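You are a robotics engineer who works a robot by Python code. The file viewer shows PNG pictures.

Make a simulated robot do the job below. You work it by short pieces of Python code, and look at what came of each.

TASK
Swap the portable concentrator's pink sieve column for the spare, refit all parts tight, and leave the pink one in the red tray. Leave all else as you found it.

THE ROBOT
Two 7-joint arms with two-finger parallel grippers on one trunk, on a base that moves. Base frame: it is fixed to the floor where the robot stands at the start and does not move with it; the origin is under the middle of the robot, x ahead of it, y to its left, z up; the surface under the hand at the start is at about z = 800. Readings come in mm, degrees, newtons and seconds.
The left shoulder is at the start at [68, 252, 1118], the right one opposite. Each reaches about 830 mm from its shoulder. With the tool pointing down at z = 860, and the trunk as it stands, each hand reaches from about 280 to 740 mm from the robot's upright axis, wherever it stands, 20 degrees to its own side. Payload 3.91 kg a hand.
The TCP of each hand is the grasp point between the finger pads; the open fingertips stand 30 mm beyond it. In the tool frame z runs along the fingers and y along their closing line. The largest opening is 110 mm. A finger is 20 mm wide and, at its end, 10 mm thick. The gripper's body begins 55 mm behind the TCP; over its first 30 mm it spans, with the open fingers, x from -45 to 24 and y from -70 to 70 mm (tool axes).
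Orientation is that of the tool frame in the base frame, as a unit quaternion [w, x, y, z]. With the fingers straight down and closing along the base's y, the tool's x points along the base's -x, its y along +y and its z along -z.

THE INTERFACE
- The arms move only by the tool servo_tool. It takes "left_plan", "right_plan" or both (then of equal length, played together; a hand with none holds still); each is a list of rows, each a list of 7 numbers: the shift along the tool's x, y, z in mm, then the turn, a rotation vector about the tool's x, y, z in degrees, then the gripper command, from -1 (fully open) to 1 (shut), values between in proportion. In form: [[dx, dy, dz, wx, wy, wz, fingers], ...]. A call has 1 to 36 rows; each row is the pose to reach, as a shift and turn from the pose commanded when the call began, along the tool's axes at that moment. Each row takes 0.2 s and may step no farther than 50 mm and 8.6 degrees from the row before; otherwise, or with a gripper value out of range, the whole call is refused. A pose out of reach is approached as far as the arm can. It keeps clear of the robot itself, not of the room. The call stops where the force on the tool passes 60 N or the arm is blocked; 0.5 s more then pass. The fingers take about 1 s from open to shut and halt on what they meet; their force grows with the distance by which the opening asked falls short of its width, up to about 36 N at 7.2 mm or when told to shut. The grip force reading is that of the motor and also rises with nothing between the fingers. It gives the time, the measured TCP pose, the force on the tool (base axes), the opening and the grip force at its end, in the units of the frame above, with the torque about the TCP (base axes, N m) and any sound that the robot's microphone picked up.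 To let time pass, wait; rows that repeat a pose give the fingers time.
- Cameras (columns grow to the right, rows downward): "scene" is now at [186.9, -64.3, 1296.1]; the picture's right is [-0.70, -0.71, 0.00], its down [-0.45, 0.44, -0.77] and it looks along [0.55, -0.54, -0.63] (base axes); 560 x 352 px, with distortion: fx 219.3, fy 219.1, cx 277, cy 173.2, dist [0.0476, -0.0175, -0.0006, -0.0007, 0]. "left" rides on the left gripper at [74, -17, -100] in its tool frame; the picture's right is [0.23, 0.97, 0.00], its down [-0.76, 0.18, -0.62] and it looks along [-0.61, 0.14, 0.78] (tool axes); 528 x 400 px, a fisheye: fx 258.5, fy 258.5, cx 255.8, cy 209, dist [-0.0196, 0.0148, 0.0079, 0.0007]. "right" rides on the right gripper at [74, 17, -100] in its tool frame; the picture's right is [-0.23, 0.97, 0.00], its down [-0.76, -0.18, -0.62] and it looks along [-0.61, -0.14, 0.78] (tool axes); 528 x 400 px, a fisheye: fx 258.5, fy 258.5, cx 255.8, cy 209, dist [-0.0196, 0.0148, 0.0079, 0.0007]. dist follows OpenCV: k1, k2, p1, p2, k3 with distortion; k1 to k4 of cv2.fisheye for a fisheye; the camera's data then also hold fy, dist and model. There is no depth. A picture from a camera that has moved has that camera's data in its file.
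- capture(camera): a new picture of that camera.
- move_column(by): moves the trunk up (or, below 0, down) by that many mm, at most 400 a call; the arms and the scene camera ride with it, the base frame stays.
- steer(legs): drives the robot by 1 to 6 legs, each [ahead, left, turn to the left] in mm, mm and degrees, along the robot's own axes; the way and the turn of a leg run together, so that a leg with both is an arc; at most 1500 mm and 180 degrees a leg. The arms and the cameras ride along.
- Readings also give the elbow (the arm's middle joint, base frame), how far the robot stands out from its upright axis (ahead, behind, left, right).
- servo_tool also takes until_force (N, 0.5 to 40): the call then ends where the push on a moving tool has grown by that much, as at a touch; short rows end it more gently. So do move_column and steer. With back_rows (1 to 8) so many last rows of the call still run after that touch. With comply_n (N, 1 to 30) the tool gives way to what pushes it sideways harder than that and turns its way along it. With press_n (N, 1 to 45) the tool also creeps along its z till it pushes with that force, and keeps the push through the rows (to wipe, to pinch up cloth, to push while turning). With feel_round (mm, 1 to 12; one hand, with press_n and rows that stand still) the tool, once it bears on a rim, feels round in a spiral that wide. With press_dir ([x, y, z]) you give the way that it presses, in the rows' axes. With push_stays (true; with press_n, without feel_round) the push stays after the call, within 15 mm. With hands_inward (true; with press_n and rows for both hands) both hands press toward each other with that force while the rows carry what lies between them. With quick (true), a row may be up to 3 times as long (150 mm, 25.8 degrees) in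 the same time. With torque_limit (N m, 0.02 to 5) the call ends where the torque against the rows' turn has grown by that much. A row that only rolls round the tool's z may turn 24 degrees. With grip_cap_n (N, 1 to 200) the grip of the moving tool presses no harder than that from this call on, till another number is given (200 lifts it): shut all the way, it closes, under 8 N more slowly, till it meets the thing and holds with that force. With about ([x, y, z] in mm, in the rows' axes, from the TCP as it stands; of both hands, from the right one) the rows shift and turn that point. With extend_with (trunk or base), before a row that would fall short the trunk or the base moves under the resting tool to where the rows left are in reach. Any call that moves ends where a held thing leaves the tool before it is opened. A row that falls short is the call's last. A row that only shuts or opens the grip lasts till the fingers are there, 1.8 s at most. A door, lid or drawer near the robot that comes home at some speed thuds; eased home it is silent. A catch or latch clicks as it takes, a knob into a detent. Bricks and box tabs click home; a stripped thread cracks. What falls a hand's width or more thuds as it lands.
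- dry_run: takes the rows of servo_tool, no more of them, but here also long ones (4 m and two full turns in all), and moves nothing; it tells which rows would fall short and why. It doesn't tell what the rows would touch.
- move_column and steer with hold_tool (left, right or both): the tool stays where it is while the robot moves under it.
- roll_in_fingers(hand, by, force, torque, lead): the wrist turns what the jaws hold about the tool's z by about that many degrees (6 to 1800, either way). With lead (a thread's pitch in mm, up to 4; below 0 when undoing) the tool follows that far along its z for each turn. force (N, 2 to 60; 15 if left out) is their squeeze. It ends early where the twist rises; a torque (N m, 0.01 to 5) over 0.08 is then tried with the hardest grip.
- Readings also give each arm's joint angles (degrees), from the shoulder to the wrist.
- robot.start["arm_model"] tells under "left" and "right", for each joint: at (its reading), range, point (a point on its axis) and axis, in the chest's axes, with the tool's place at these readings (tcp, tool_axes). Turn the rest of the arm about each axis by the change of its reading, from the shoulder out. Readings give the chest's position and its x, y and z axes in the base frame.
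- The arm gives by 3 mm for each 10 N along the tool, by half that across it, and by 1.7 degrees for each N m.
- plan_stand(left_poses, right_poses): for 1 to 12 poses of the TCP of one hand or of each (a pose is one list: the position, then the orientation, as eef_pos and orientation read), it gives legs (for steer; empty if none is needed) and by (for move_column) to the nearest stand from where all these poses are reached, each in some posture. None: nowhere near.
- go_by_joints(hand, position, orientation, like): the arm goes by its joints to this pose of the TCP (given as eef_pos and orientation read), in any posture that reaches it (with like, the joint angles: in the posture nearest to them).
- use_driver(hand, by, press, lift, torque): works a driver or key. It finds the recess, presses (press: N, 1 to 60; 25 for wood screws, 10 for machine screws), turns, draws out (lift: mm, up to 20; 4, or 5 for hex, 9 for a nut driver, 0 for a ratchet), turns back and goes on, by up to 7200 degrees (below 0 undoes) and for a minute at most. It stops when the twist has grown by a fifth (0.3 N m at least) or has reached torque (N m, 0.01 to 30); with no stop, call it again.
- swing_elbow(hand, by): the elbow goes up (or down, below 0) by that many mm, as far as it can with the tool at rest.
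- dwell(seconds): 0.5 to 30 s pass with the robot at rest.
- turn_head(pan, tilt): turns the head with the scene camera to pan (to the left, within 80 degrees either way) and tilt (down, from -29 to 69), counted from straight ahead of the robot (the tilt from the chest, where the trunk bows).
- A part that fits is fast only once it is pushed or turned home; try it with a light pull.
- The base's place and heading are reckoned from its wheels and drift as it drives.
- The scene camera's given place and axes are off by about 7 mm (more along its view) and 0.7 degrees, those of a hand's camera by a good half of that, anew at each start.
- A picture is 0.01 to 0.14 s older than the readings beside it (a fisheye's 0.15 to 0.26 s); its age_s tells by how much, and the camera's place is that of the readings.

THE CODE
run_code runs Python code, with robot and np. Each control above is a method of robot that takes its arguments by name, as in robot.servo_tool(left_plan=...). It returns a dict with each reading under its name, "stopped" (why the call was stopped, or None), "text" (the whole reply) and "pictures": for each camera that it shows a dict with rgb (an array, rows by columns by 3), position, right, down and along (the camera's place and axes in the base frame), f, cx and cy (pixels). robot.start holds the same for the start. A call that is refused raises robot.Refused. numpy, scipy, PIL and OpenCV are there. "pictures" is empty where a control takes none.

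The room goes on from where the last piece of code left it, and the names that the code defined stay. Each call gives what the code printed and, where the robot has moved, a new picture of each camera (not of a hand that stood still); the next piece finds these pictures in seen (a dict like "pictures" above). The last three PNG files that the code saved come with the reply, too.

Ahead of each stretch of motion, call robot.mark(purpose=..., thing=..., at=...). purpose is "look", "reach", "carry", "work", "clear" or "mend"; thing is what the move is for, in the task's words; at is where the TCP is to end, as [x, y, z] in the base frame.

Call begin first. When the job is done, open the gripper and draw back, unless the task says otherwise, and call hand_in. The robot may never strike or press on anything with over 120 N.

Request:
begin()

```text
The code runs in /workdir/runs/start0.
time_s: 0.0
left_eef_pos: [431.3, -16.0, 1066.8]
left_orientation: [0.0, 0.0, 1.0, 0.0]
left_ft_force: [0.7, 0.5, 1.5]
left_torque: [0.02, 0.01, -0.03]
left_gripper_width: 110.0
left_finger_force: 0.2
left_joint angles: [125.0, 9.4, -73.7, 96.2, 98.7, -106.4, 89.1]
left_elbow: [398.3, 279.0, 1164.6]
right_eef_pos: [339.8, -364.5, 1134.0]
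right_orientation: [0.0, 0.001, 1.0, 0.0]
right_ft_force: [0.0, -0.4, 0.3]
right_torque: [-0.03, -0.02, 0.01]
right_gripper_width: 110.1
right_finger_force: 0.0
right_joint angles: [29.2, 116.8, 25.2, 122.8, -53.6, 95.0, -139.7]
right_elbow: [90.4, -543.9, 1279.8]
trunk travel left (down, up): [-382.0, 132.0]
robot x, y, heading: [3.4, 0.4, 0.3]
stands out: [485.0, 297.0, 339.0, 624.0]
chest position: [49.9, 0.1, 1128.0]
chest axes: [[0.8799, 0.0, -0.4751], [0.0, 1.0, 0.0], [0.4751, 0.0, 0.8799]]
head pan, tilt: [-44.4, 39.2]
at 0 s; pictures: scene, right, left
```

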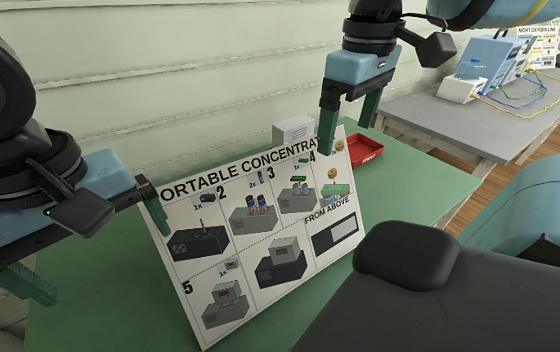

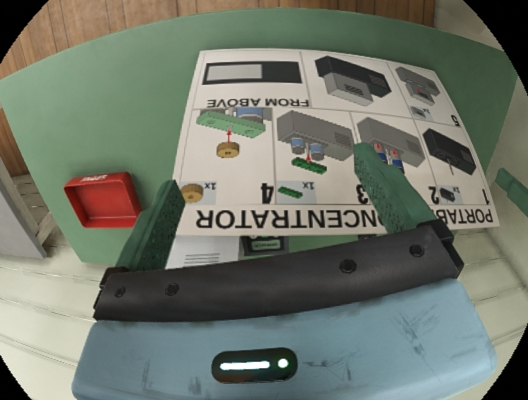

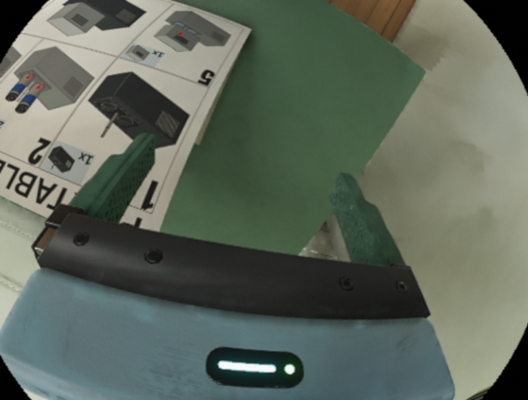

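```python
from PIL import Image
import cv2, json
def save(p,name,s=2,crop=None):
    im=p['rgb'] if isinstance(p,dict) else p
    if crop is not None:
        x0,y0,x1,y1=crop; im=im[y0:y1,x0:x1]
    im=cv2.resize(np.ascontiguousarray(im),None,fx=s,fy=s,interpolation=cv2.INTER_CUBIC)
    Image.fromarray(im).save(name)
S=robot.start
print(S.keys())
for k,p in S['pictures'].items():
    print(k,{a:b for a,b in p.items() if a!='rgb'})
print(S['arm_model'])
save(S['pictures']['scene'],'a.png',4,(130,100,400,352))
save(S['pictures']['right'],'b.png',3,(40,30,528,290))
save(S['pictures']['left'],'c.png',3,(0,0,300,260))
```

```text
dict_keys(['stopped', 'text', 'time_s', 'left_eef_pos', 'left_orientation', 'left_ft_force', 'left_torque', 'left_gripper_width', 'left_finger_force', 'left_joint angles', 'left_elbow', 'right_eef_pos', 'right_orientation', 'right_ft_force', 'right_torque', 'right_gripper_width', 'right_finger_force', 'right_joint angles', 'right_elbow', 'trunk travel left (down, up)', 'robot x, y, heading', 'stands out', 'chest position', 'chest axes', 'head pan, tilt', 'pictures', 'arm_model'])
scene {'position': array([ 186.9,  -64.3, 1296.1]), 'right': array([-0.6995, -0.7147,  0.    ]), 'down': array([-0.4521,  0.4424, -0.7745]), 'along': array([ 0.5535, -0.5418, -0.6325]), 'f': 219.3, 'cx': 277.0, 'cy': 173.2, 'fy': 219.1, 'dist': array([ 0.0476, -0.0175, -0.0006, -0.0007,  0.    ]), 'model': 'radial', 'age_s': 0.035}
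right {'position': array([ 266.8, -348.2, 1236.4]), 'right': array([0.2264, 0.974 , 0.0014]), 'down': array([ 0.7605, -0.1778,  0.6246]), 'along': array([ 0.6086, -0.1404, -0.781 ]), 'f': 258.5, 'cx': 255.8, 'cy': 209.0, 'fy': 258.5, 'dist': array([-0.0196,  0.0148,  0.0079,  0.0007]), 'model': 'fisheye', 'age_s': 0.226}
left {'position': array([ 357.3,  -33.4, 1166.7]), 'right': array([-2.284e-01,  9.735e-01,  9.000e-04]), 'down': array([0.7611, 0.178 , 0.6238]), 'along': array([ 0.6072,  0.1432, -0.7816]), 'f': 258.5, 'cx': 255.8, 'cy': 209.0, 'fy': 258.5, 'dist': array([-0.0196,  0.0148,  0.0079,  0.0007]), 'model': 'fisheye', 'age_s': 0.19}
{'left': {'at': [124.98, 9.38, -73.71, 96.25, 98.71, -106.41, 89.07], 'range': [[-66.0, 170.0], [-23.0, 147.0], [-147.0, 147.0], [2.0, 144.0], [-164.0, 164.0], [-115.0, 115.0], [-172.0, 172.0]], 'point': [[20.0, 182.0, 0.0], [20.0, 252.0, 0.0], [100.7, 268.3, 56.5], [288.1, 277.8, 197.8], [300.2, 185.3, 240.9], [275.1, -15.0, 294.4], [301.2, -15.0, 246.0]], 'axis': [[0.0, -1.0, 0.0], [-0.5733, 0.0, 0.8194], [-0.8084, -0.163, -0.5656], [0.5877, -0.2768, -0.7603], [0.1204, 0.9591, -0.2561], [-0.8798, -0.0164, -0.475], [-0.4751, 0.0, 0.8799]], 'slides': [False, False, False, False, False, False, False], 'tcp': [365.3, -15.0, 127.2], 'tool_axes': [[-0.8799, -0.0001, -0.4751], [-0.0001, 1.0, 0.0], [0.4751, 0.0, -0.8799]]}, 'right': {'at': [29.22, 116.77, 25.2, 122.8, -53.55, 94.97, -139.66], 'range': [[-66.0, 170.0], [-23.0, 147.0], [-147.0, 147.0], [2.0, 144.0], [-164.0, 164.0], [-115.0, 115.0], [-172.0, 172.0]], 'point': [[20.0, -182.0, 0.0], [20.0, -252.0, 0.0], [-2.0, -341.1, 39.3], [-35.1, -543.4, 154.0], [30.8, -499.4, 219.5], [161.8, -364.7, 310.8], [187.9, -364.7, 262.4]], 'axis': [[0.0, -1.0, 0.0], [-0.8727, 0.0, -0.4882], [-0.2199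, -0.8928, 0.3931], [-0.766, 0.4076, 0.4971], [0.6269, 0.6448, 0.4372], [-0.5695, 0.7623, -0.3076], [0.4752, 0.0001, -0.8799]], 'slides': [False, False, False, False, False, False, False], 'tcp': [252.1, -364.7, 143.7], 'tool_axes': [[-0.8799, 0.0, -0.4752], [0.0, 1.0, 0.0001], [0.4752, 0.0001, -0.8799]]}}
at 0 s; pictures: a.png, b.png, c.png
```

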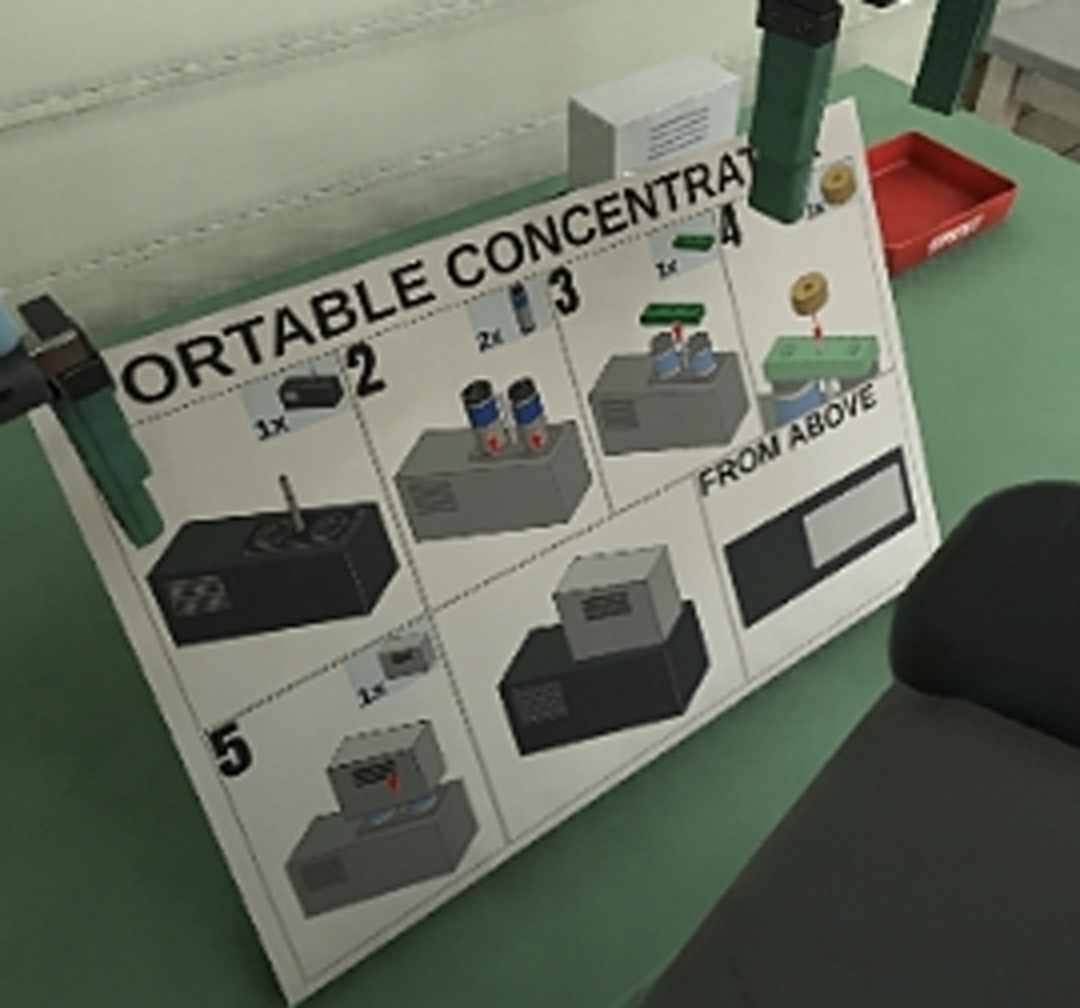

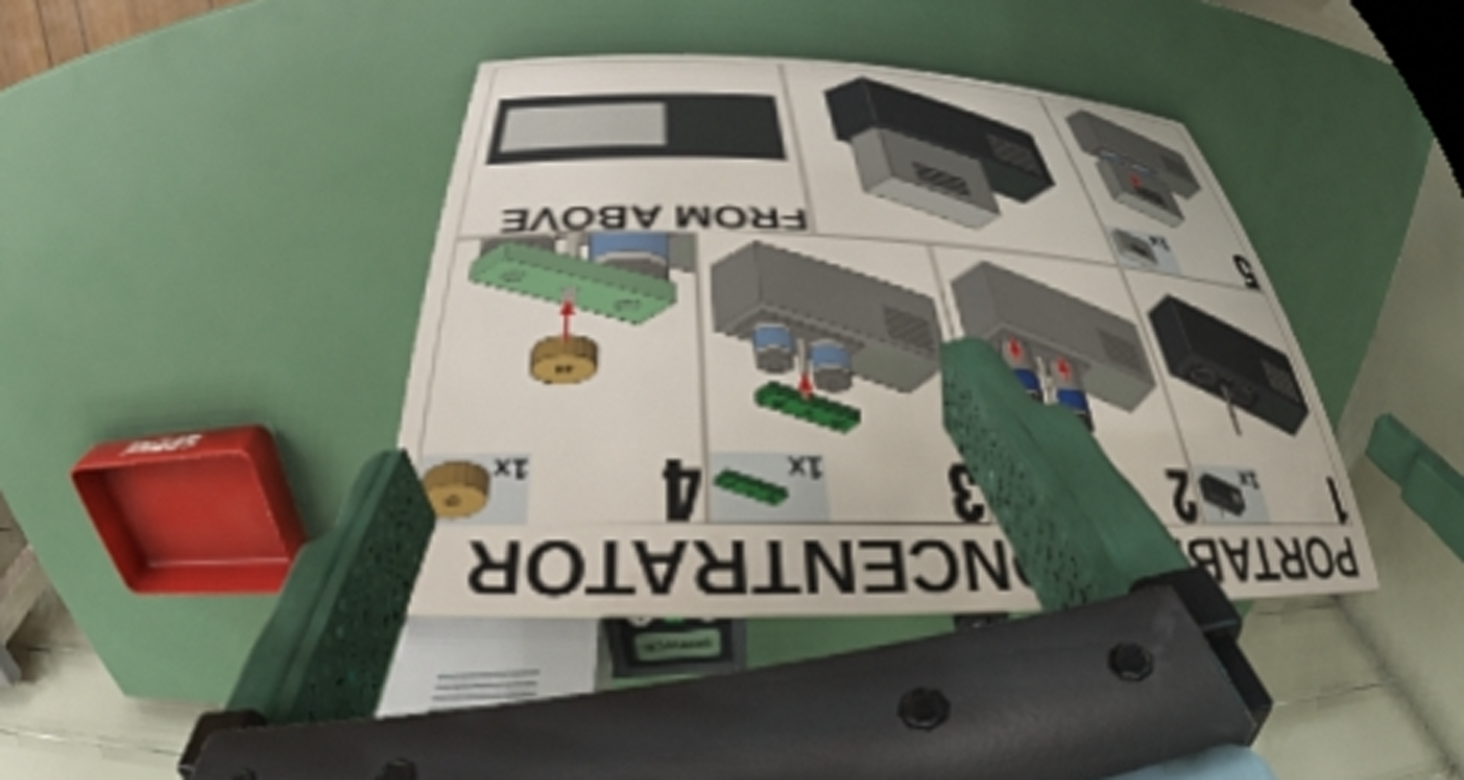

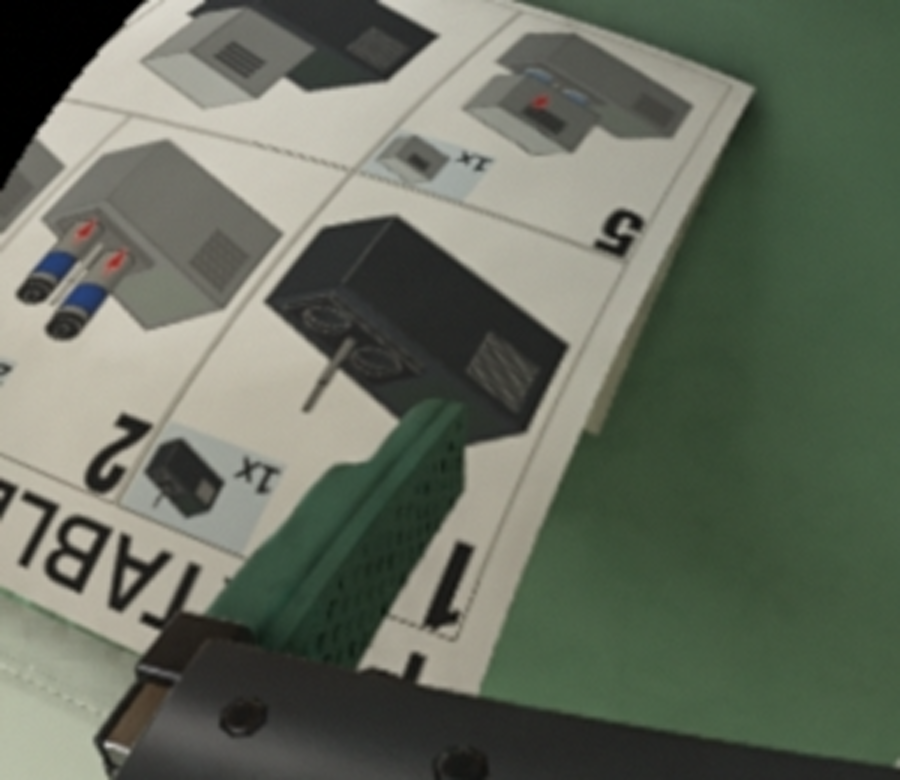

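```python
from scipy.spatial.transform import Rotation as Rot
np.set_printoptions(precision=1,suppress=True,linewidth=150)
def Kof(p): return np.array([[p['f'],0,p['cx']],[0,p.get('fy',p['f']),p['cy']],[0,0,1.]])
def Rof(p): return np.array([p['right'],p['down'],p['along']],float).T
def ray(p,u,v):
    pt=np.array([[[u,v]]],float)
    if p['model']=='fisheye': n=cv2.fisheye.undistortPoints(pt,Kof(p),np.array(p['dist'],float))
    else: n=cv2.undistortPointsIter(pt,Kof(p),np.array(p['dist'],float),None,None,(3,100,1e-9))
    d=Rof(p)@np.array([n[0,0,0],n[0,0,1],1.]); return np.array(p['position'],float),d/np.linalg.norm(d)
def onz(p,u,v,z):
    o,d=ray(p,u,v); return o+d*(z-o[2])/d[2]
def proj(p,X):
    X=np.atleast_2d(np.array(X,float)); c=(X-np.array(p['position']))@Rof(p)
    if p['model']=='fisheye':
        r=np.hypot(c[:,0],c[:,1]); th=np.arctan2(r,c[:,2]); k=p['dist']
        td=th*(1+k[0]*th**2+k[1]*th**4+k[2]*th**6+k[3]*th**8)
        s=td/np.maximum(r,1e-9)
        return np.c_[p['f']*c[:,0]*s+p['cx'],p['fy']*c[:,1]*s+p['cy']]
    uv,_=cv2.projectPoints(c,np.zeros(3),np.zeros(3),Kof(p),np.array(p['dist'],float)); return uv[:,0]
def tri(*obs):
    A=np.zeros((3,3));b=np.zeros(3);rs=[]
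    for p,u,v in obs:
        o,d=ray(p,u,v);M=np.eye(3)-np.outer(d,d);A+=M;b+=M@o;rs.append((o,M))
    X=np.linalg.solve(A,b); return X,[round(float(np.linalg.norm(M@(X-o))),1) for o,M in rs]
P0=S['pictures'];sc,rc,lc=P0['scene'],P0['right'],P0['left']
print('board top right',tri((sc,130+853/4,100+98/4),(rc,40+380/3,30+617/3)))
print('board bottom left',tri((sc,130+292/4,100+1005/4),(rc,40+1185/3,30+124/3),(lc,755/3,88/3)))
print('board top left',onz(rc,40+1378/3,30+589/3,1040))
print('board bottom right',onz(rc,40+481/3,30+62/3,800))
print('4 gold',tri((sc,130+809/4,100+292/4),(rc,40+564/3,30+360/3)))
print('gold icon',tri((sc,130+838/4,100+183/4),(rc,40+457/3,30+489/3)))
print('tray corner',tri((sc,130+1018/4,100+185/4),(rc,40+72/3,30+468/3)))
print('tray corner far',tri((sc,130+915/4,100+131/4),(rc,40+133/3,30+592/3)))
print('table far right corner',tri((sc,130+865/4,100+66/4),(rc,40+125/3,30+694/3)))
for n,(u,v) in dict(a=(481,179),b=(346,116),c=(24,345),d=(38,252),e=(155,182),f=(270,146)).items(): print(n,onz(sc,u,v,800))
for (u,v) in [(0,75),(100,35),(150,20),(300,9),(430,25),(502,52),(520,80)]: print('r',onz(rc,u,v,800))
for (u,v) in [(425,71),(330,3),(365,170),(300,250)]: print('l',onz(lc,u,v,800))
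print('cover vents',tri((sc,130+678/4,100+155/4),(rc,40+487/3,30+674/3)))
for z in (950,1000,1050):
    print(z,[onz(sc,130+u/4,100+v/4,z) for u,v in [(569,97),(614,125),(738,74),(695,57)]])
save(sc,'a.png',3);save(rc,'b.png',3)
```

```text
board top right (array([ 391.5, -454.7, 1086.6]), [2.4, 2.4])
board bottom left (array([351.4, -43.6, 823.9]), [5.2, 4.7, 3.8])
board top left [ 539.1  -24.2 1040. ]
board bottom right [ 267.9 -439.7  800. ]
4 gold (array([ 366. , -400.4, 1002.6]), [3.0, 3.0])
gold icon (array([ 378.5, -432.9, 1050. ]), [2.2, 2.2])
tray corner (array([ 384.2, -742.7,  908.4]), [3.6, 3.6])
tray corner far (array([ 481.8, -753.5,  915.7]), [1.9, 1.9])
table far right corner (array([ 616.3, -906.9,  879.6]), [2.2, 2.2])
a [ 116.3 -959.9  800. ]
b [  706.2 -1075.    800. ]
c [589.1 177.4 800. ]
d [809.6 136.8 800. ]
e [ 874.4 -163.1  800. ]
f [ 771.2 -595.   800. ]
r [ 110.9 -889.3  800. ]
r [ 170.  -601.8  800. ]
r [ 186.3 -504.7  800. ]
r [ 235.8 -270.   800. ]
r [272.8 -34.2 800. ]
r [316.5 165.8 800. ]
r [377.2 244.9 800. ]
l [316.1 226.6 800. ]
l [282.5  49.6 800. ]
l [515.  198.1 800. ]
l [729.3 150.7 800. ]
cover vents (array([ 536.8, -495.7,  975.4]), [2.0, 2.0])
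950 [array([ 690.5, -534.6,  950. ]), array([ 629.2, -526.8,  950. ]), array([ 616.9, -672.7,  950. ]), array([ 667. , -672.7,  950. ])]
1000 [array([ 617.8, -466.6, 1000. ]), array([ 565.3, -460. , 1000. ]), array([ 554.8, -584.8, 1000. ]), array([ 597.7, -584.8, 1000. ])]
1050 [array([ 545. , -398.7, 1050. ]), array([ 501.4, -393.2, 1050. ]), array([ 492.7, -496.9, 1050. ]), array([ 528.3, -496.9, 1050. ])]
at 0 s; pictures: a.png, b.png
```

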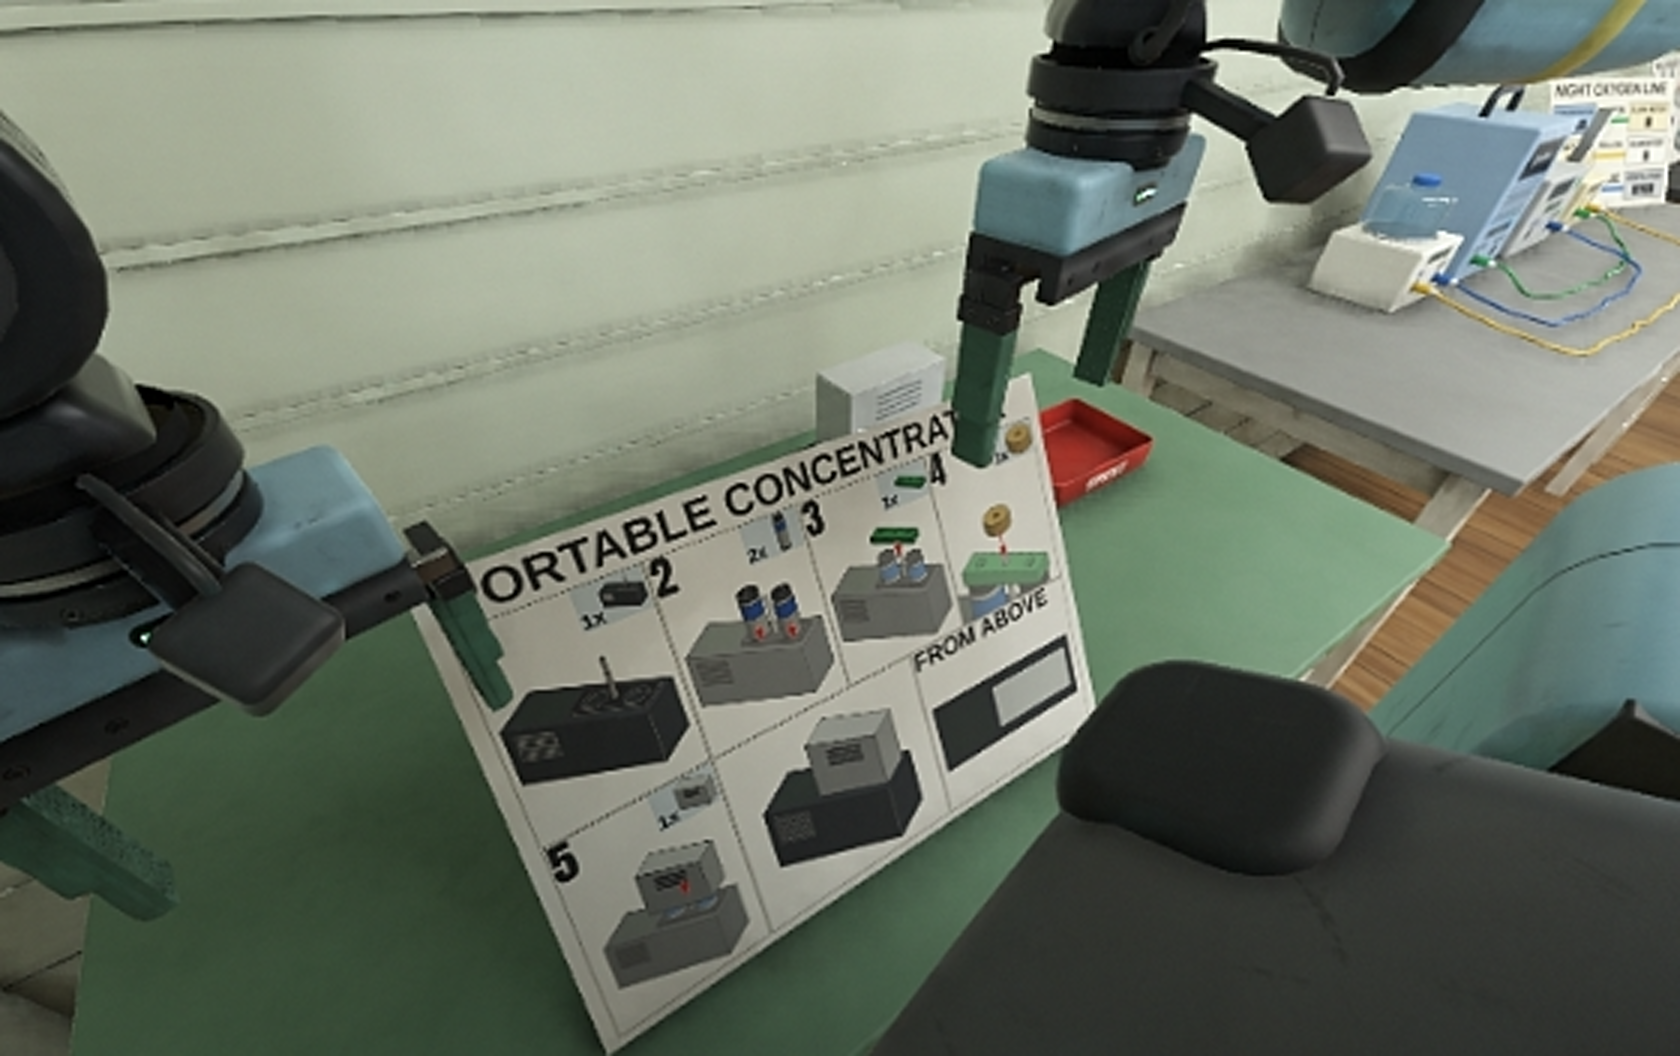

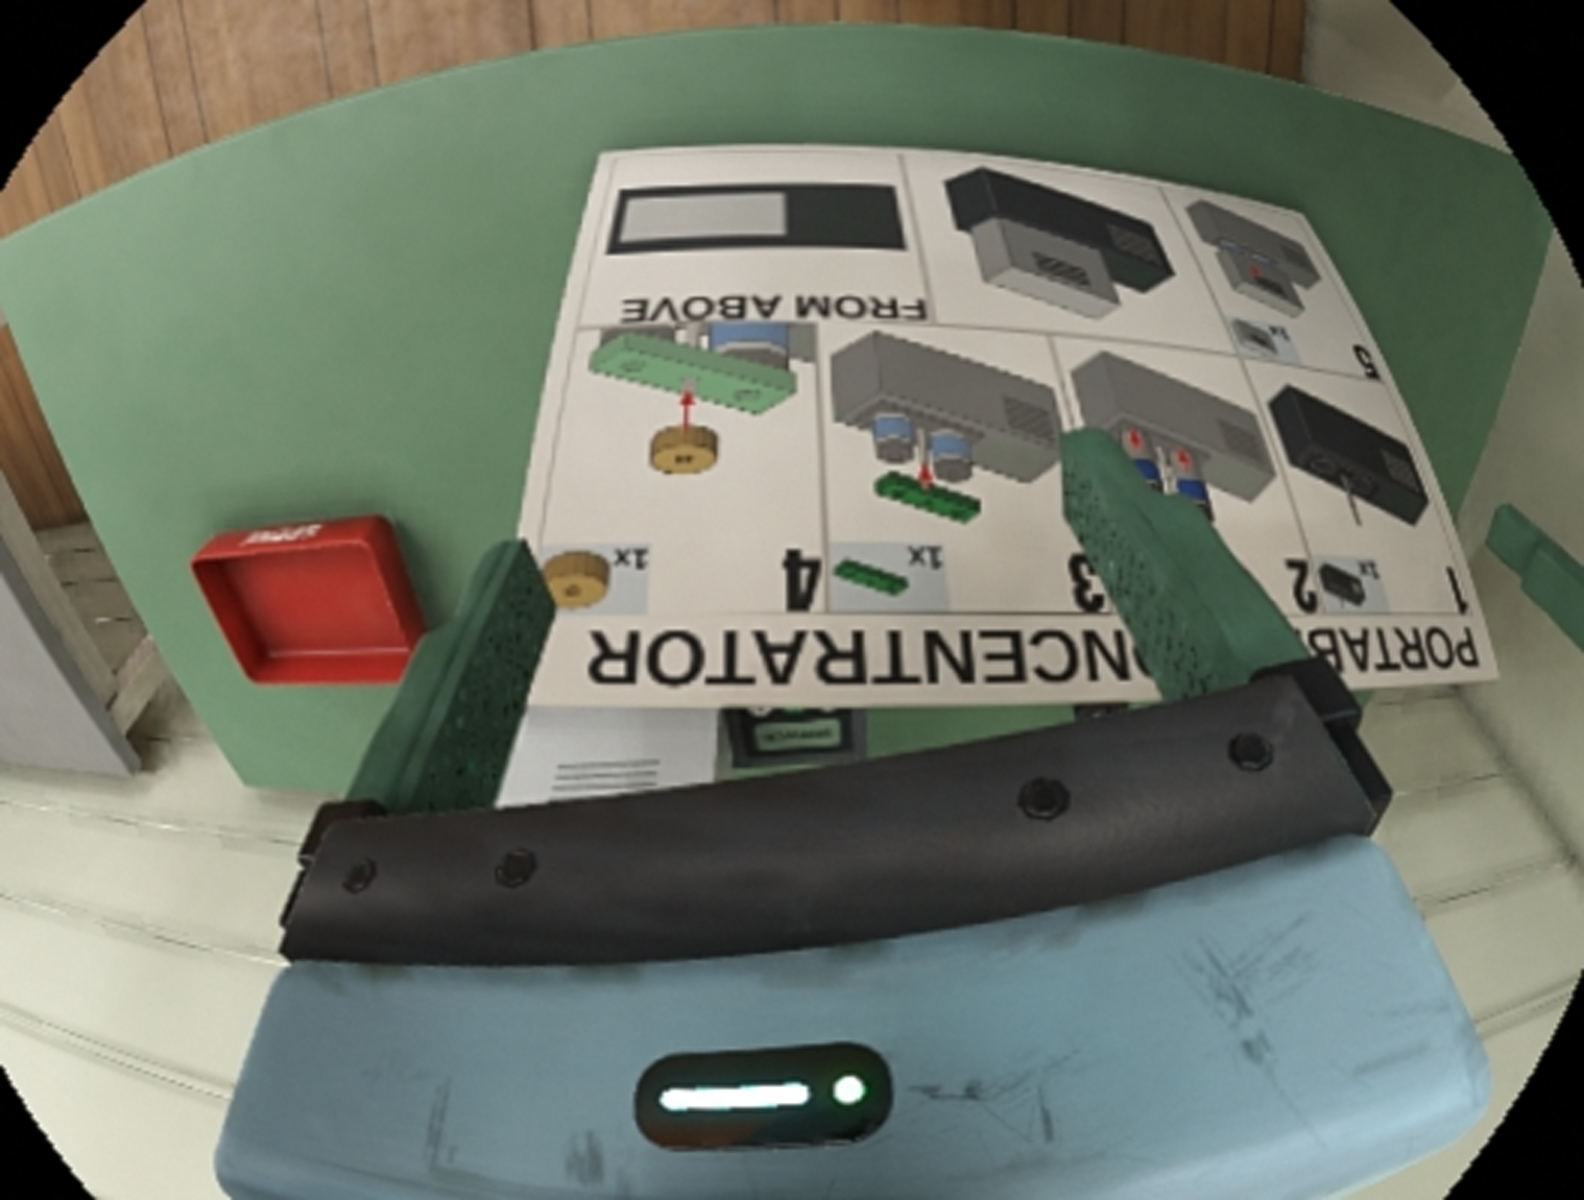

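```python
robot.mark(purpose="look",thing="portable concentrator behind the instruction board",at=[340,-364,1264])
r=robot.move_column(by=130)
print(r['text'])
```

```text
time_s: 2.1
left_eef_pos: [431.9, -15.3, 1192.2]
left_orientation: [-0.003, 0.0, 1.0, 0.0]
left_ft_force: [0.2, 0.4, -0.1]
left_torque: [0.0, 0.0, -0.02]
left_gripper_width: 110.0
left_finger_force: 0.1
left_joint angles: [96.0, 4.9, -65.8, 82.8, 85.5, -113.8, 76.8]
left_elbow: [340.2, 253.4, 1263.7]
right_eef_pos: [341.9, -365.8, 1262.3]
right_orientation: [-0.002, 0.001, 1.0, 0.0]
right_ft_force: [-0.6, 0.0, -0.1]
right_torque: [0.03, 0.0, -0.01]
right_gripper_width: 110.1
right_finger_force: 0.1
right_joint angles: [-5.4, 123.7, 28.9, 113.0, -54.9, 88.3, -145.1]
right_elbow: [75.4, -521.2, 1443.5]
trunk travel left (down, up): [-512.0, 2.0]
robot x, y, heading: [3.4, 0.4, 0.3]
stands out: [479.0, 280.0, 323.0, 602.0]
chest position: [-14.8, -0.2, 1261.4]
chest axes: [[0.9914, 0.0001, -0.1312], [-0.0001, 1.0, 0.0002], [0.1312, -0.0002, 0.9914]]
head pan, tilt: [-44.4, 39.2]
at 2 s; pictures: scene, right, left
```

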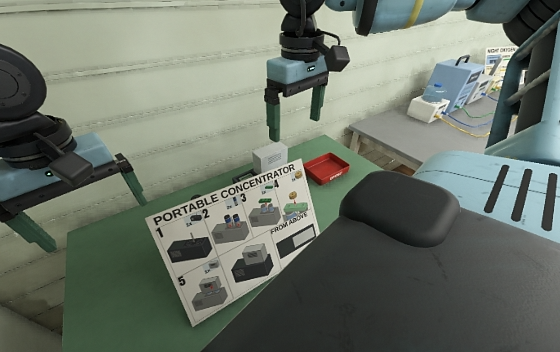

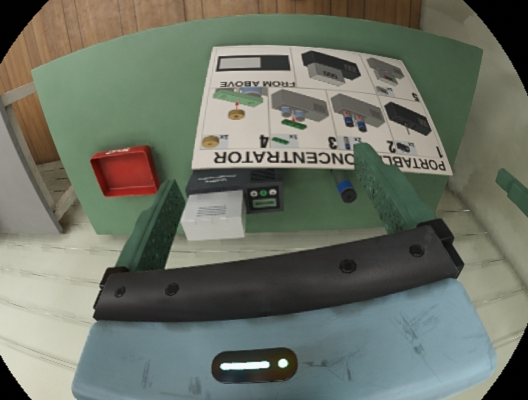

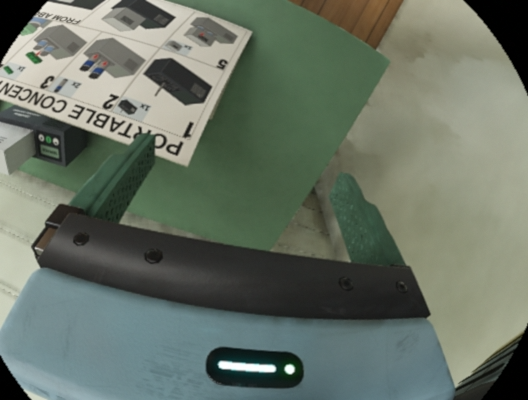

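```python
P1=dict(seen)
save(P1['scene'],'a.png',6,(135,130,365,335))
save(P1['right'],'b.png',5,(80,130,380,250))
save(P1['left'],'c.png',5,(0,20,270,200))
for k,p in P1.items(): print(k,p['position'],p['along']*100)
```

```text
scene [  78.6  -64.5 1447.3] [ 55.3 -54.1 -63.3]
right [ 268.2 -348.3 1362.5] [ 60.5 -14.3 -78.3]
left [ 359.4  -32.9 1292.5] [ 60.2  14.3 -78.6]
at 2 s; pictures: a.png, b.png, c.png
```

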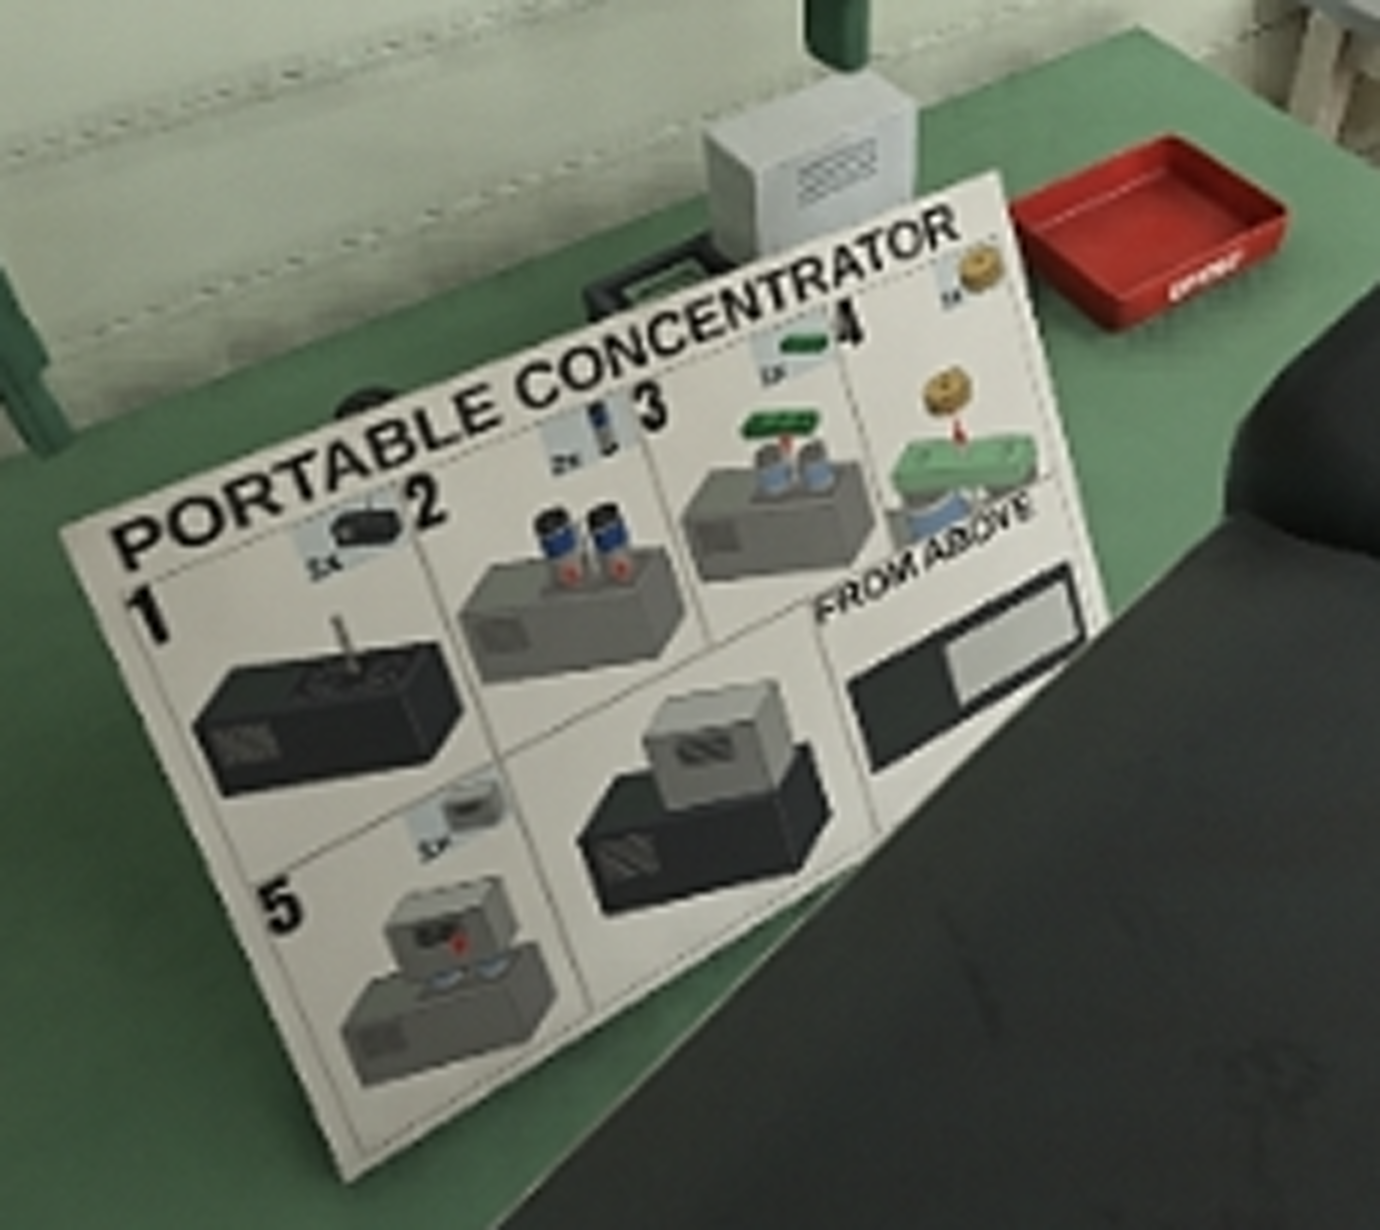

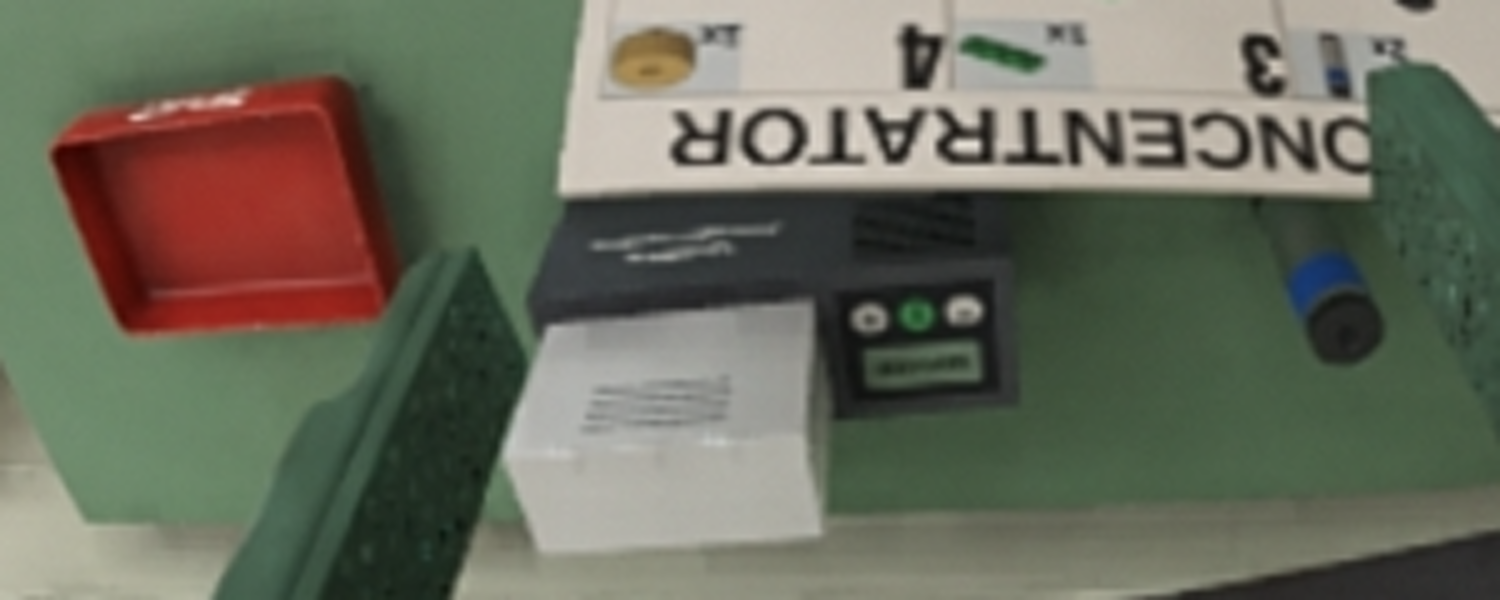

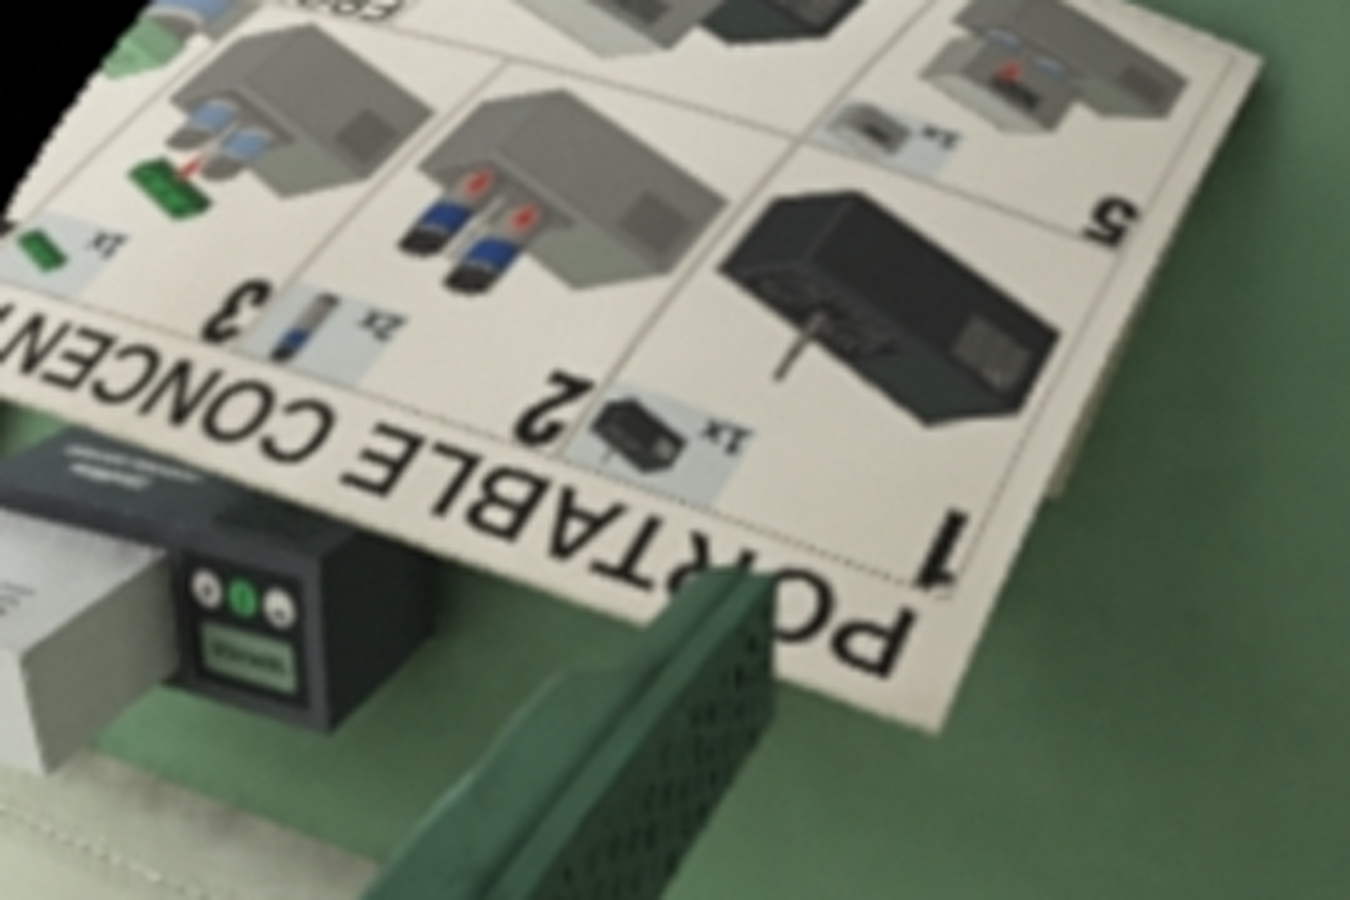

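```python
s1,r1,l1=P1['scene'],P1['right'],P1['left']
A=lambda u,v:(s1,135+(u+.5)/6-.5,130+(v+.5)/6-.5)
B=lambda u,v:(r1,80+(u+.5)/5-.5,130+(v+.5)/5-.5)
C=lambda u,v:(l1,0+(u+.5)/5-.5,20+(v+.5)/5-.5)
A0=lambda u,v:(sc,130+(u+.5)/4-.5,100+(v+.5)/4-.5)
B0=lambda u,v:(rc,40+(u+.5)/3-.5,30+(v+.5)/3-.5)
C0=lambda u,v:(lc,(u+.5)/3-.5,(v+.5)/3-.5)
T={}
T['board TL']=tri(A(60,528),C(940,735),B0(1378,589))
T['board TR']=tri(A(998,170),B(558,196),A0(853,98))
T['board BL']=tri(A(346,1184),C(1262,57),A0(292,1005),B0(1185,124),C0(755,88))
T['cover top FL']=tri(A(754,168),B(807,432),C(20,657),A0(614,125))
T['cover top BL']=tri(A(704,131),B(822,535),C(46,773),A0(569,97))
T['cover top FR']=tri(A(917,105),B(505,458),A0(738,74))
T['cover top BR']=tri(A(862,68),B(538,552),A0(695,57))
T['cover bot FL']=tri(B(812,298),C(165,549))
T['base top FL']=tri(B(1014,258),C(325,560))
T['base top BL']=tri(B(1019,404),C(329,731),A(583,290))
T['green btn']=tri(B(917,314),C(243,599))
T['spare top']=tri(B(1345,327),A(368,410))
T['tray FR']=tri(A(1290,212),B(50,150),A0(1018,185),B0(72,468))
T['tray BR']=tri(A(1170,133),B(125,335),A0(915,131),B0(133,592))
T['tray FL']=tri(A(1116,302),B(325,105))
T['table BR']=tri(A(1137,28),B(88,520),A0(865,66),B0(125,694))
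for k,v in T.items(): print(k,v)
print(onz(*C(436,632),800))
```

```text
board TL (array([ 495.6,  -75. , 1070.2]), [3.8, 4.4, 0.7])
board TR (array([ 398.3, -466.9, 1082.6]), [5.1, 5.0, 3.7])
board BL (array([350.6, -43.9, 823.7]), [3.3, 3.5, 3.9, 4.9, 3.5])
cover top FL (array([ 557.5, -447.1, 1005.4]), [10.2, 4.6, 10.1, 4.0])
cover top BL (array([ 610. , -454.8, 1003.7]), [8.5, 3.5, 9.8, 4.5])
cover top FR (array([ 528.2, -550.7, 1022.6]), [4.9, 1.9, 3.5])
cover top BR (array([ 579.7, -560.3, 1018.7]), [5.5, 1.9, 3.7])
cover bot FL (array([ 560.3, -447.6,  905.5]), [1.3, 1.3])
base top FL (array([ 560.8, -360.1,  902.2]), [2.3, 2.3])
base top BL (array([ 635.4, -372. ,  912. ]), [1.4, 7.5, 8.8])
green btn (array([ 579.4, -406. ,  904.8]), [1.1, 1.1])
spare top (array([ 606.1, -226. ,  941.4]), [4.0, 4.0])
tray FR (array([ 397.3, -790.4,  881.7]), [11.5, 4.2, 1.5, 10.3])
tray BR (array([ 501.9, -798. ,  893. ]), [10.6, 2.1, 2.0, 9.2])
tray FL (array([ 421.5, -631.1,  889.4]), [3.5, 3.5])
table BR (array([ 640. , -952.6,  860.8]), [13.8, 2.6, 3.5, 9.9])
[ 641.9 -378.2  800. ]
at 2 s; pictures: none, as the robot has not moved
```

```python
from scipy.optimize import least_squares
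for P in (P0,P1):
    for k in P: P[k]['name']=k
CAL={'scene':np.zeros(6),'left':np.zeros(6),'right':np.zeros(6)}
def cor(p,cal=None):
    c=(cal or CAL)[p['name']]; R=Rof(p); U,_,Vt=np.linalg.svd(R); R=U@Vt
    q=dict(p); q['position']=np.array(p['position'])+R@c[:3]
    R2=R@Rot.from_rotvec(np.radians(c[3:])).as_matrix()
    q['right'],q['down'],q['along']=R2[:,0],R2[:,1],R2[:,2]; return q
OBS={
'board TL':[A(60,528),C(940,735),B0(1378,589)],
'board TR':[A(998,170),B(558,196),A0(853,98)],
'board BL':[A(346,1184),C(1262,57),A0(292,1005),B0(1185,124),C0(755,88)],
'cover top FL':[A(754,168),B(807,432),C(20,657),A0(614,125)],
'cover top BL':[A(704,131),B(822,535),C(46,773),A0(569,97)],
'cover top FR':[A(917,105),B(505,458),A0(738,74)],
'cover top BR':[A(862,68),B(538,552),A0(695,57)],
'cover bot FL':[B(812,298),C(165,549)],
'base top FL':[B(1014,258),C(325,560)],
'base top BL':[B(1019,404),C(329,731),A(583,290)],
'green btn':[B(917,314),C(243,599)],
'spare top':[B(1345,327),A(368,410)],
'tray FR':[A(1290,212),B(50,150),A0(1018,185),B0(72,468)],
'tray BR':[A(1170,133),B(125,335),A0(915,131),B0(133,592)],
'tray FL':[A(1116,302),B(325,105)],
'table BR':[A(1137,28),B(88,520),A0(865,66),B0(125,694)],
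'gold':[A(947,391),A0(809,292),B0(564,360)],
'goldicon':[A(981,267),A0(838,183),B0(457,489),B(652,59)],
'stud tip':[A(338,618),A0(284,476),B0(1238,434),C(778,378),C0(306,410)],
'box corner':[A(222,798),A0(177,645),B0(1306,399),C(1060,333),C0(568,345)],
'cross':[A(500,755),A0(430,610),B0(1123,270),C(808,138),C0(358,170)],
}
def BA(OBS,zfix={}):
    names=list(OBS); X0=np.array([tri(*[(cor(p),u,v) for p,u,v in OBS[n]])[0] for n in names])
    cams=['scene','left','right']; sg={'scene':[4,4,6,.45,.45,.45],'left':[2.3,2.3,3.3,.25,.25,.25],'right':[2.3,2.3,3.3,.25,.25,.25]}
    def f(x):
        cal={c:x[6*i:6*i+6] for i,c in enumerate(cams)}; X=x[18:].reshape(-1,3); res=[];cache={}
        for n,Xi in zip(names,X):
            for p,u,v in OBS[n]:
                if id(p) not in cache: cache[id(p)]=cor(p,cal)
                res+=list((proj(cache[id(p)],Xi)[0]-[u,v])/0.5)
            if n in zfix: res.append((Xi[2]-zfix[n][0])/zfix[n][1])
        for c in cams: res+=list(cal[c]/sg[c])
        return np.array(res)
    s=least_squares(f,np.r_[np.concatenate([CAL[c] for c in cams]),X0.ravel()],loss='soft_l1')
    return {c:s.x[6*i:6*i+6] for i,c in enumerate(cams)},dict(zip(names,s.x[18:].reshape(-1,3))),s
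cal,X,s=BA(OBS)
print(cal,np.sqrt(np.mean(s.fun**2)))
for k,v in X.items(): print(k,v)
for u in (200,260,320,380,420): print(onz(r1,u,0,0),onz(r1,u,0,300))
for u in (300,340,380,400): print('l',onz(l1,u,0,0),onz(l1,u,0,300))
save(r1,'a.png',3)
```

```text
{'scene': array([-8.9, -0.2,  5.3, -1.1,  0.1,  0. ]), 'left': array([0.6, 2.2, 0.8, 0.1, 0.1, 0.1]), 'right': array([-3.6, -3.4, -2.8, -0.1,  0.2, -0.2])} 2.3587349574222785
board TL [ 495.9  -70.3 1067.2]
board TR [ 409.3 -475.1 1060.2]
board BL [351.  -38.7 816.5]
cover top FL [ 565.1 -448.7  990.5]
cover top BL [ 618.  -456.5  989. ]
cover top FR [ 549.4 -568.7  990.3]
cover top BR [ 606.2 -580.1  984.4]
cover bot FL [ 562.6 -450.   900.3]
base top FL [ 562.6 -361.2  897.3]
base top BL [ 640.8 -371.7  899.2]
green btn [ 581.7 -407.6  899.9]
spare top [ 619.5 -220.3  915.6]
tray FR [ 411.8 -832.5  836.1]
tray BR [ 528.3 -846.5  843.3]
tray FL [ 440.8 -663.3  834.2]
table BR [  683.8 -1023.7   800.4]
gold [ 374.7 -407.3  980. ]
goldicon [ 391.3 -446.3 1025.8]
stud tip [ 444.3 -131.3 1003.9]
box corner [428.8 -69.1 974.7]
cross [ 394.1 -156.2  930. ]
[   3. -564.    0.] [  61.4 -516.5  300. ]
[  83.9 -285.3    0. ] [ 124.5 -299.1  300. ]
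[131.3   3.    0. ] [161.4 -74.4 300. ]
[148.3 325.4   0. ] [174.7 177.  300. ]
[142.9 574.    0. ] [170.5 370.9 300. ]
l [120.  121.5   0. ] [175.6  85.7 300. ]
l [ 53.1 301.5   0. ] [124.2 223.9 300. ]
l [-33.3 492.5   0. ] [ 57.8 370.5 300. ]
l [-85.1 594.5   0. ] [ 18.1 448.9 300. ]
at 2 s; pictures: a.png
```

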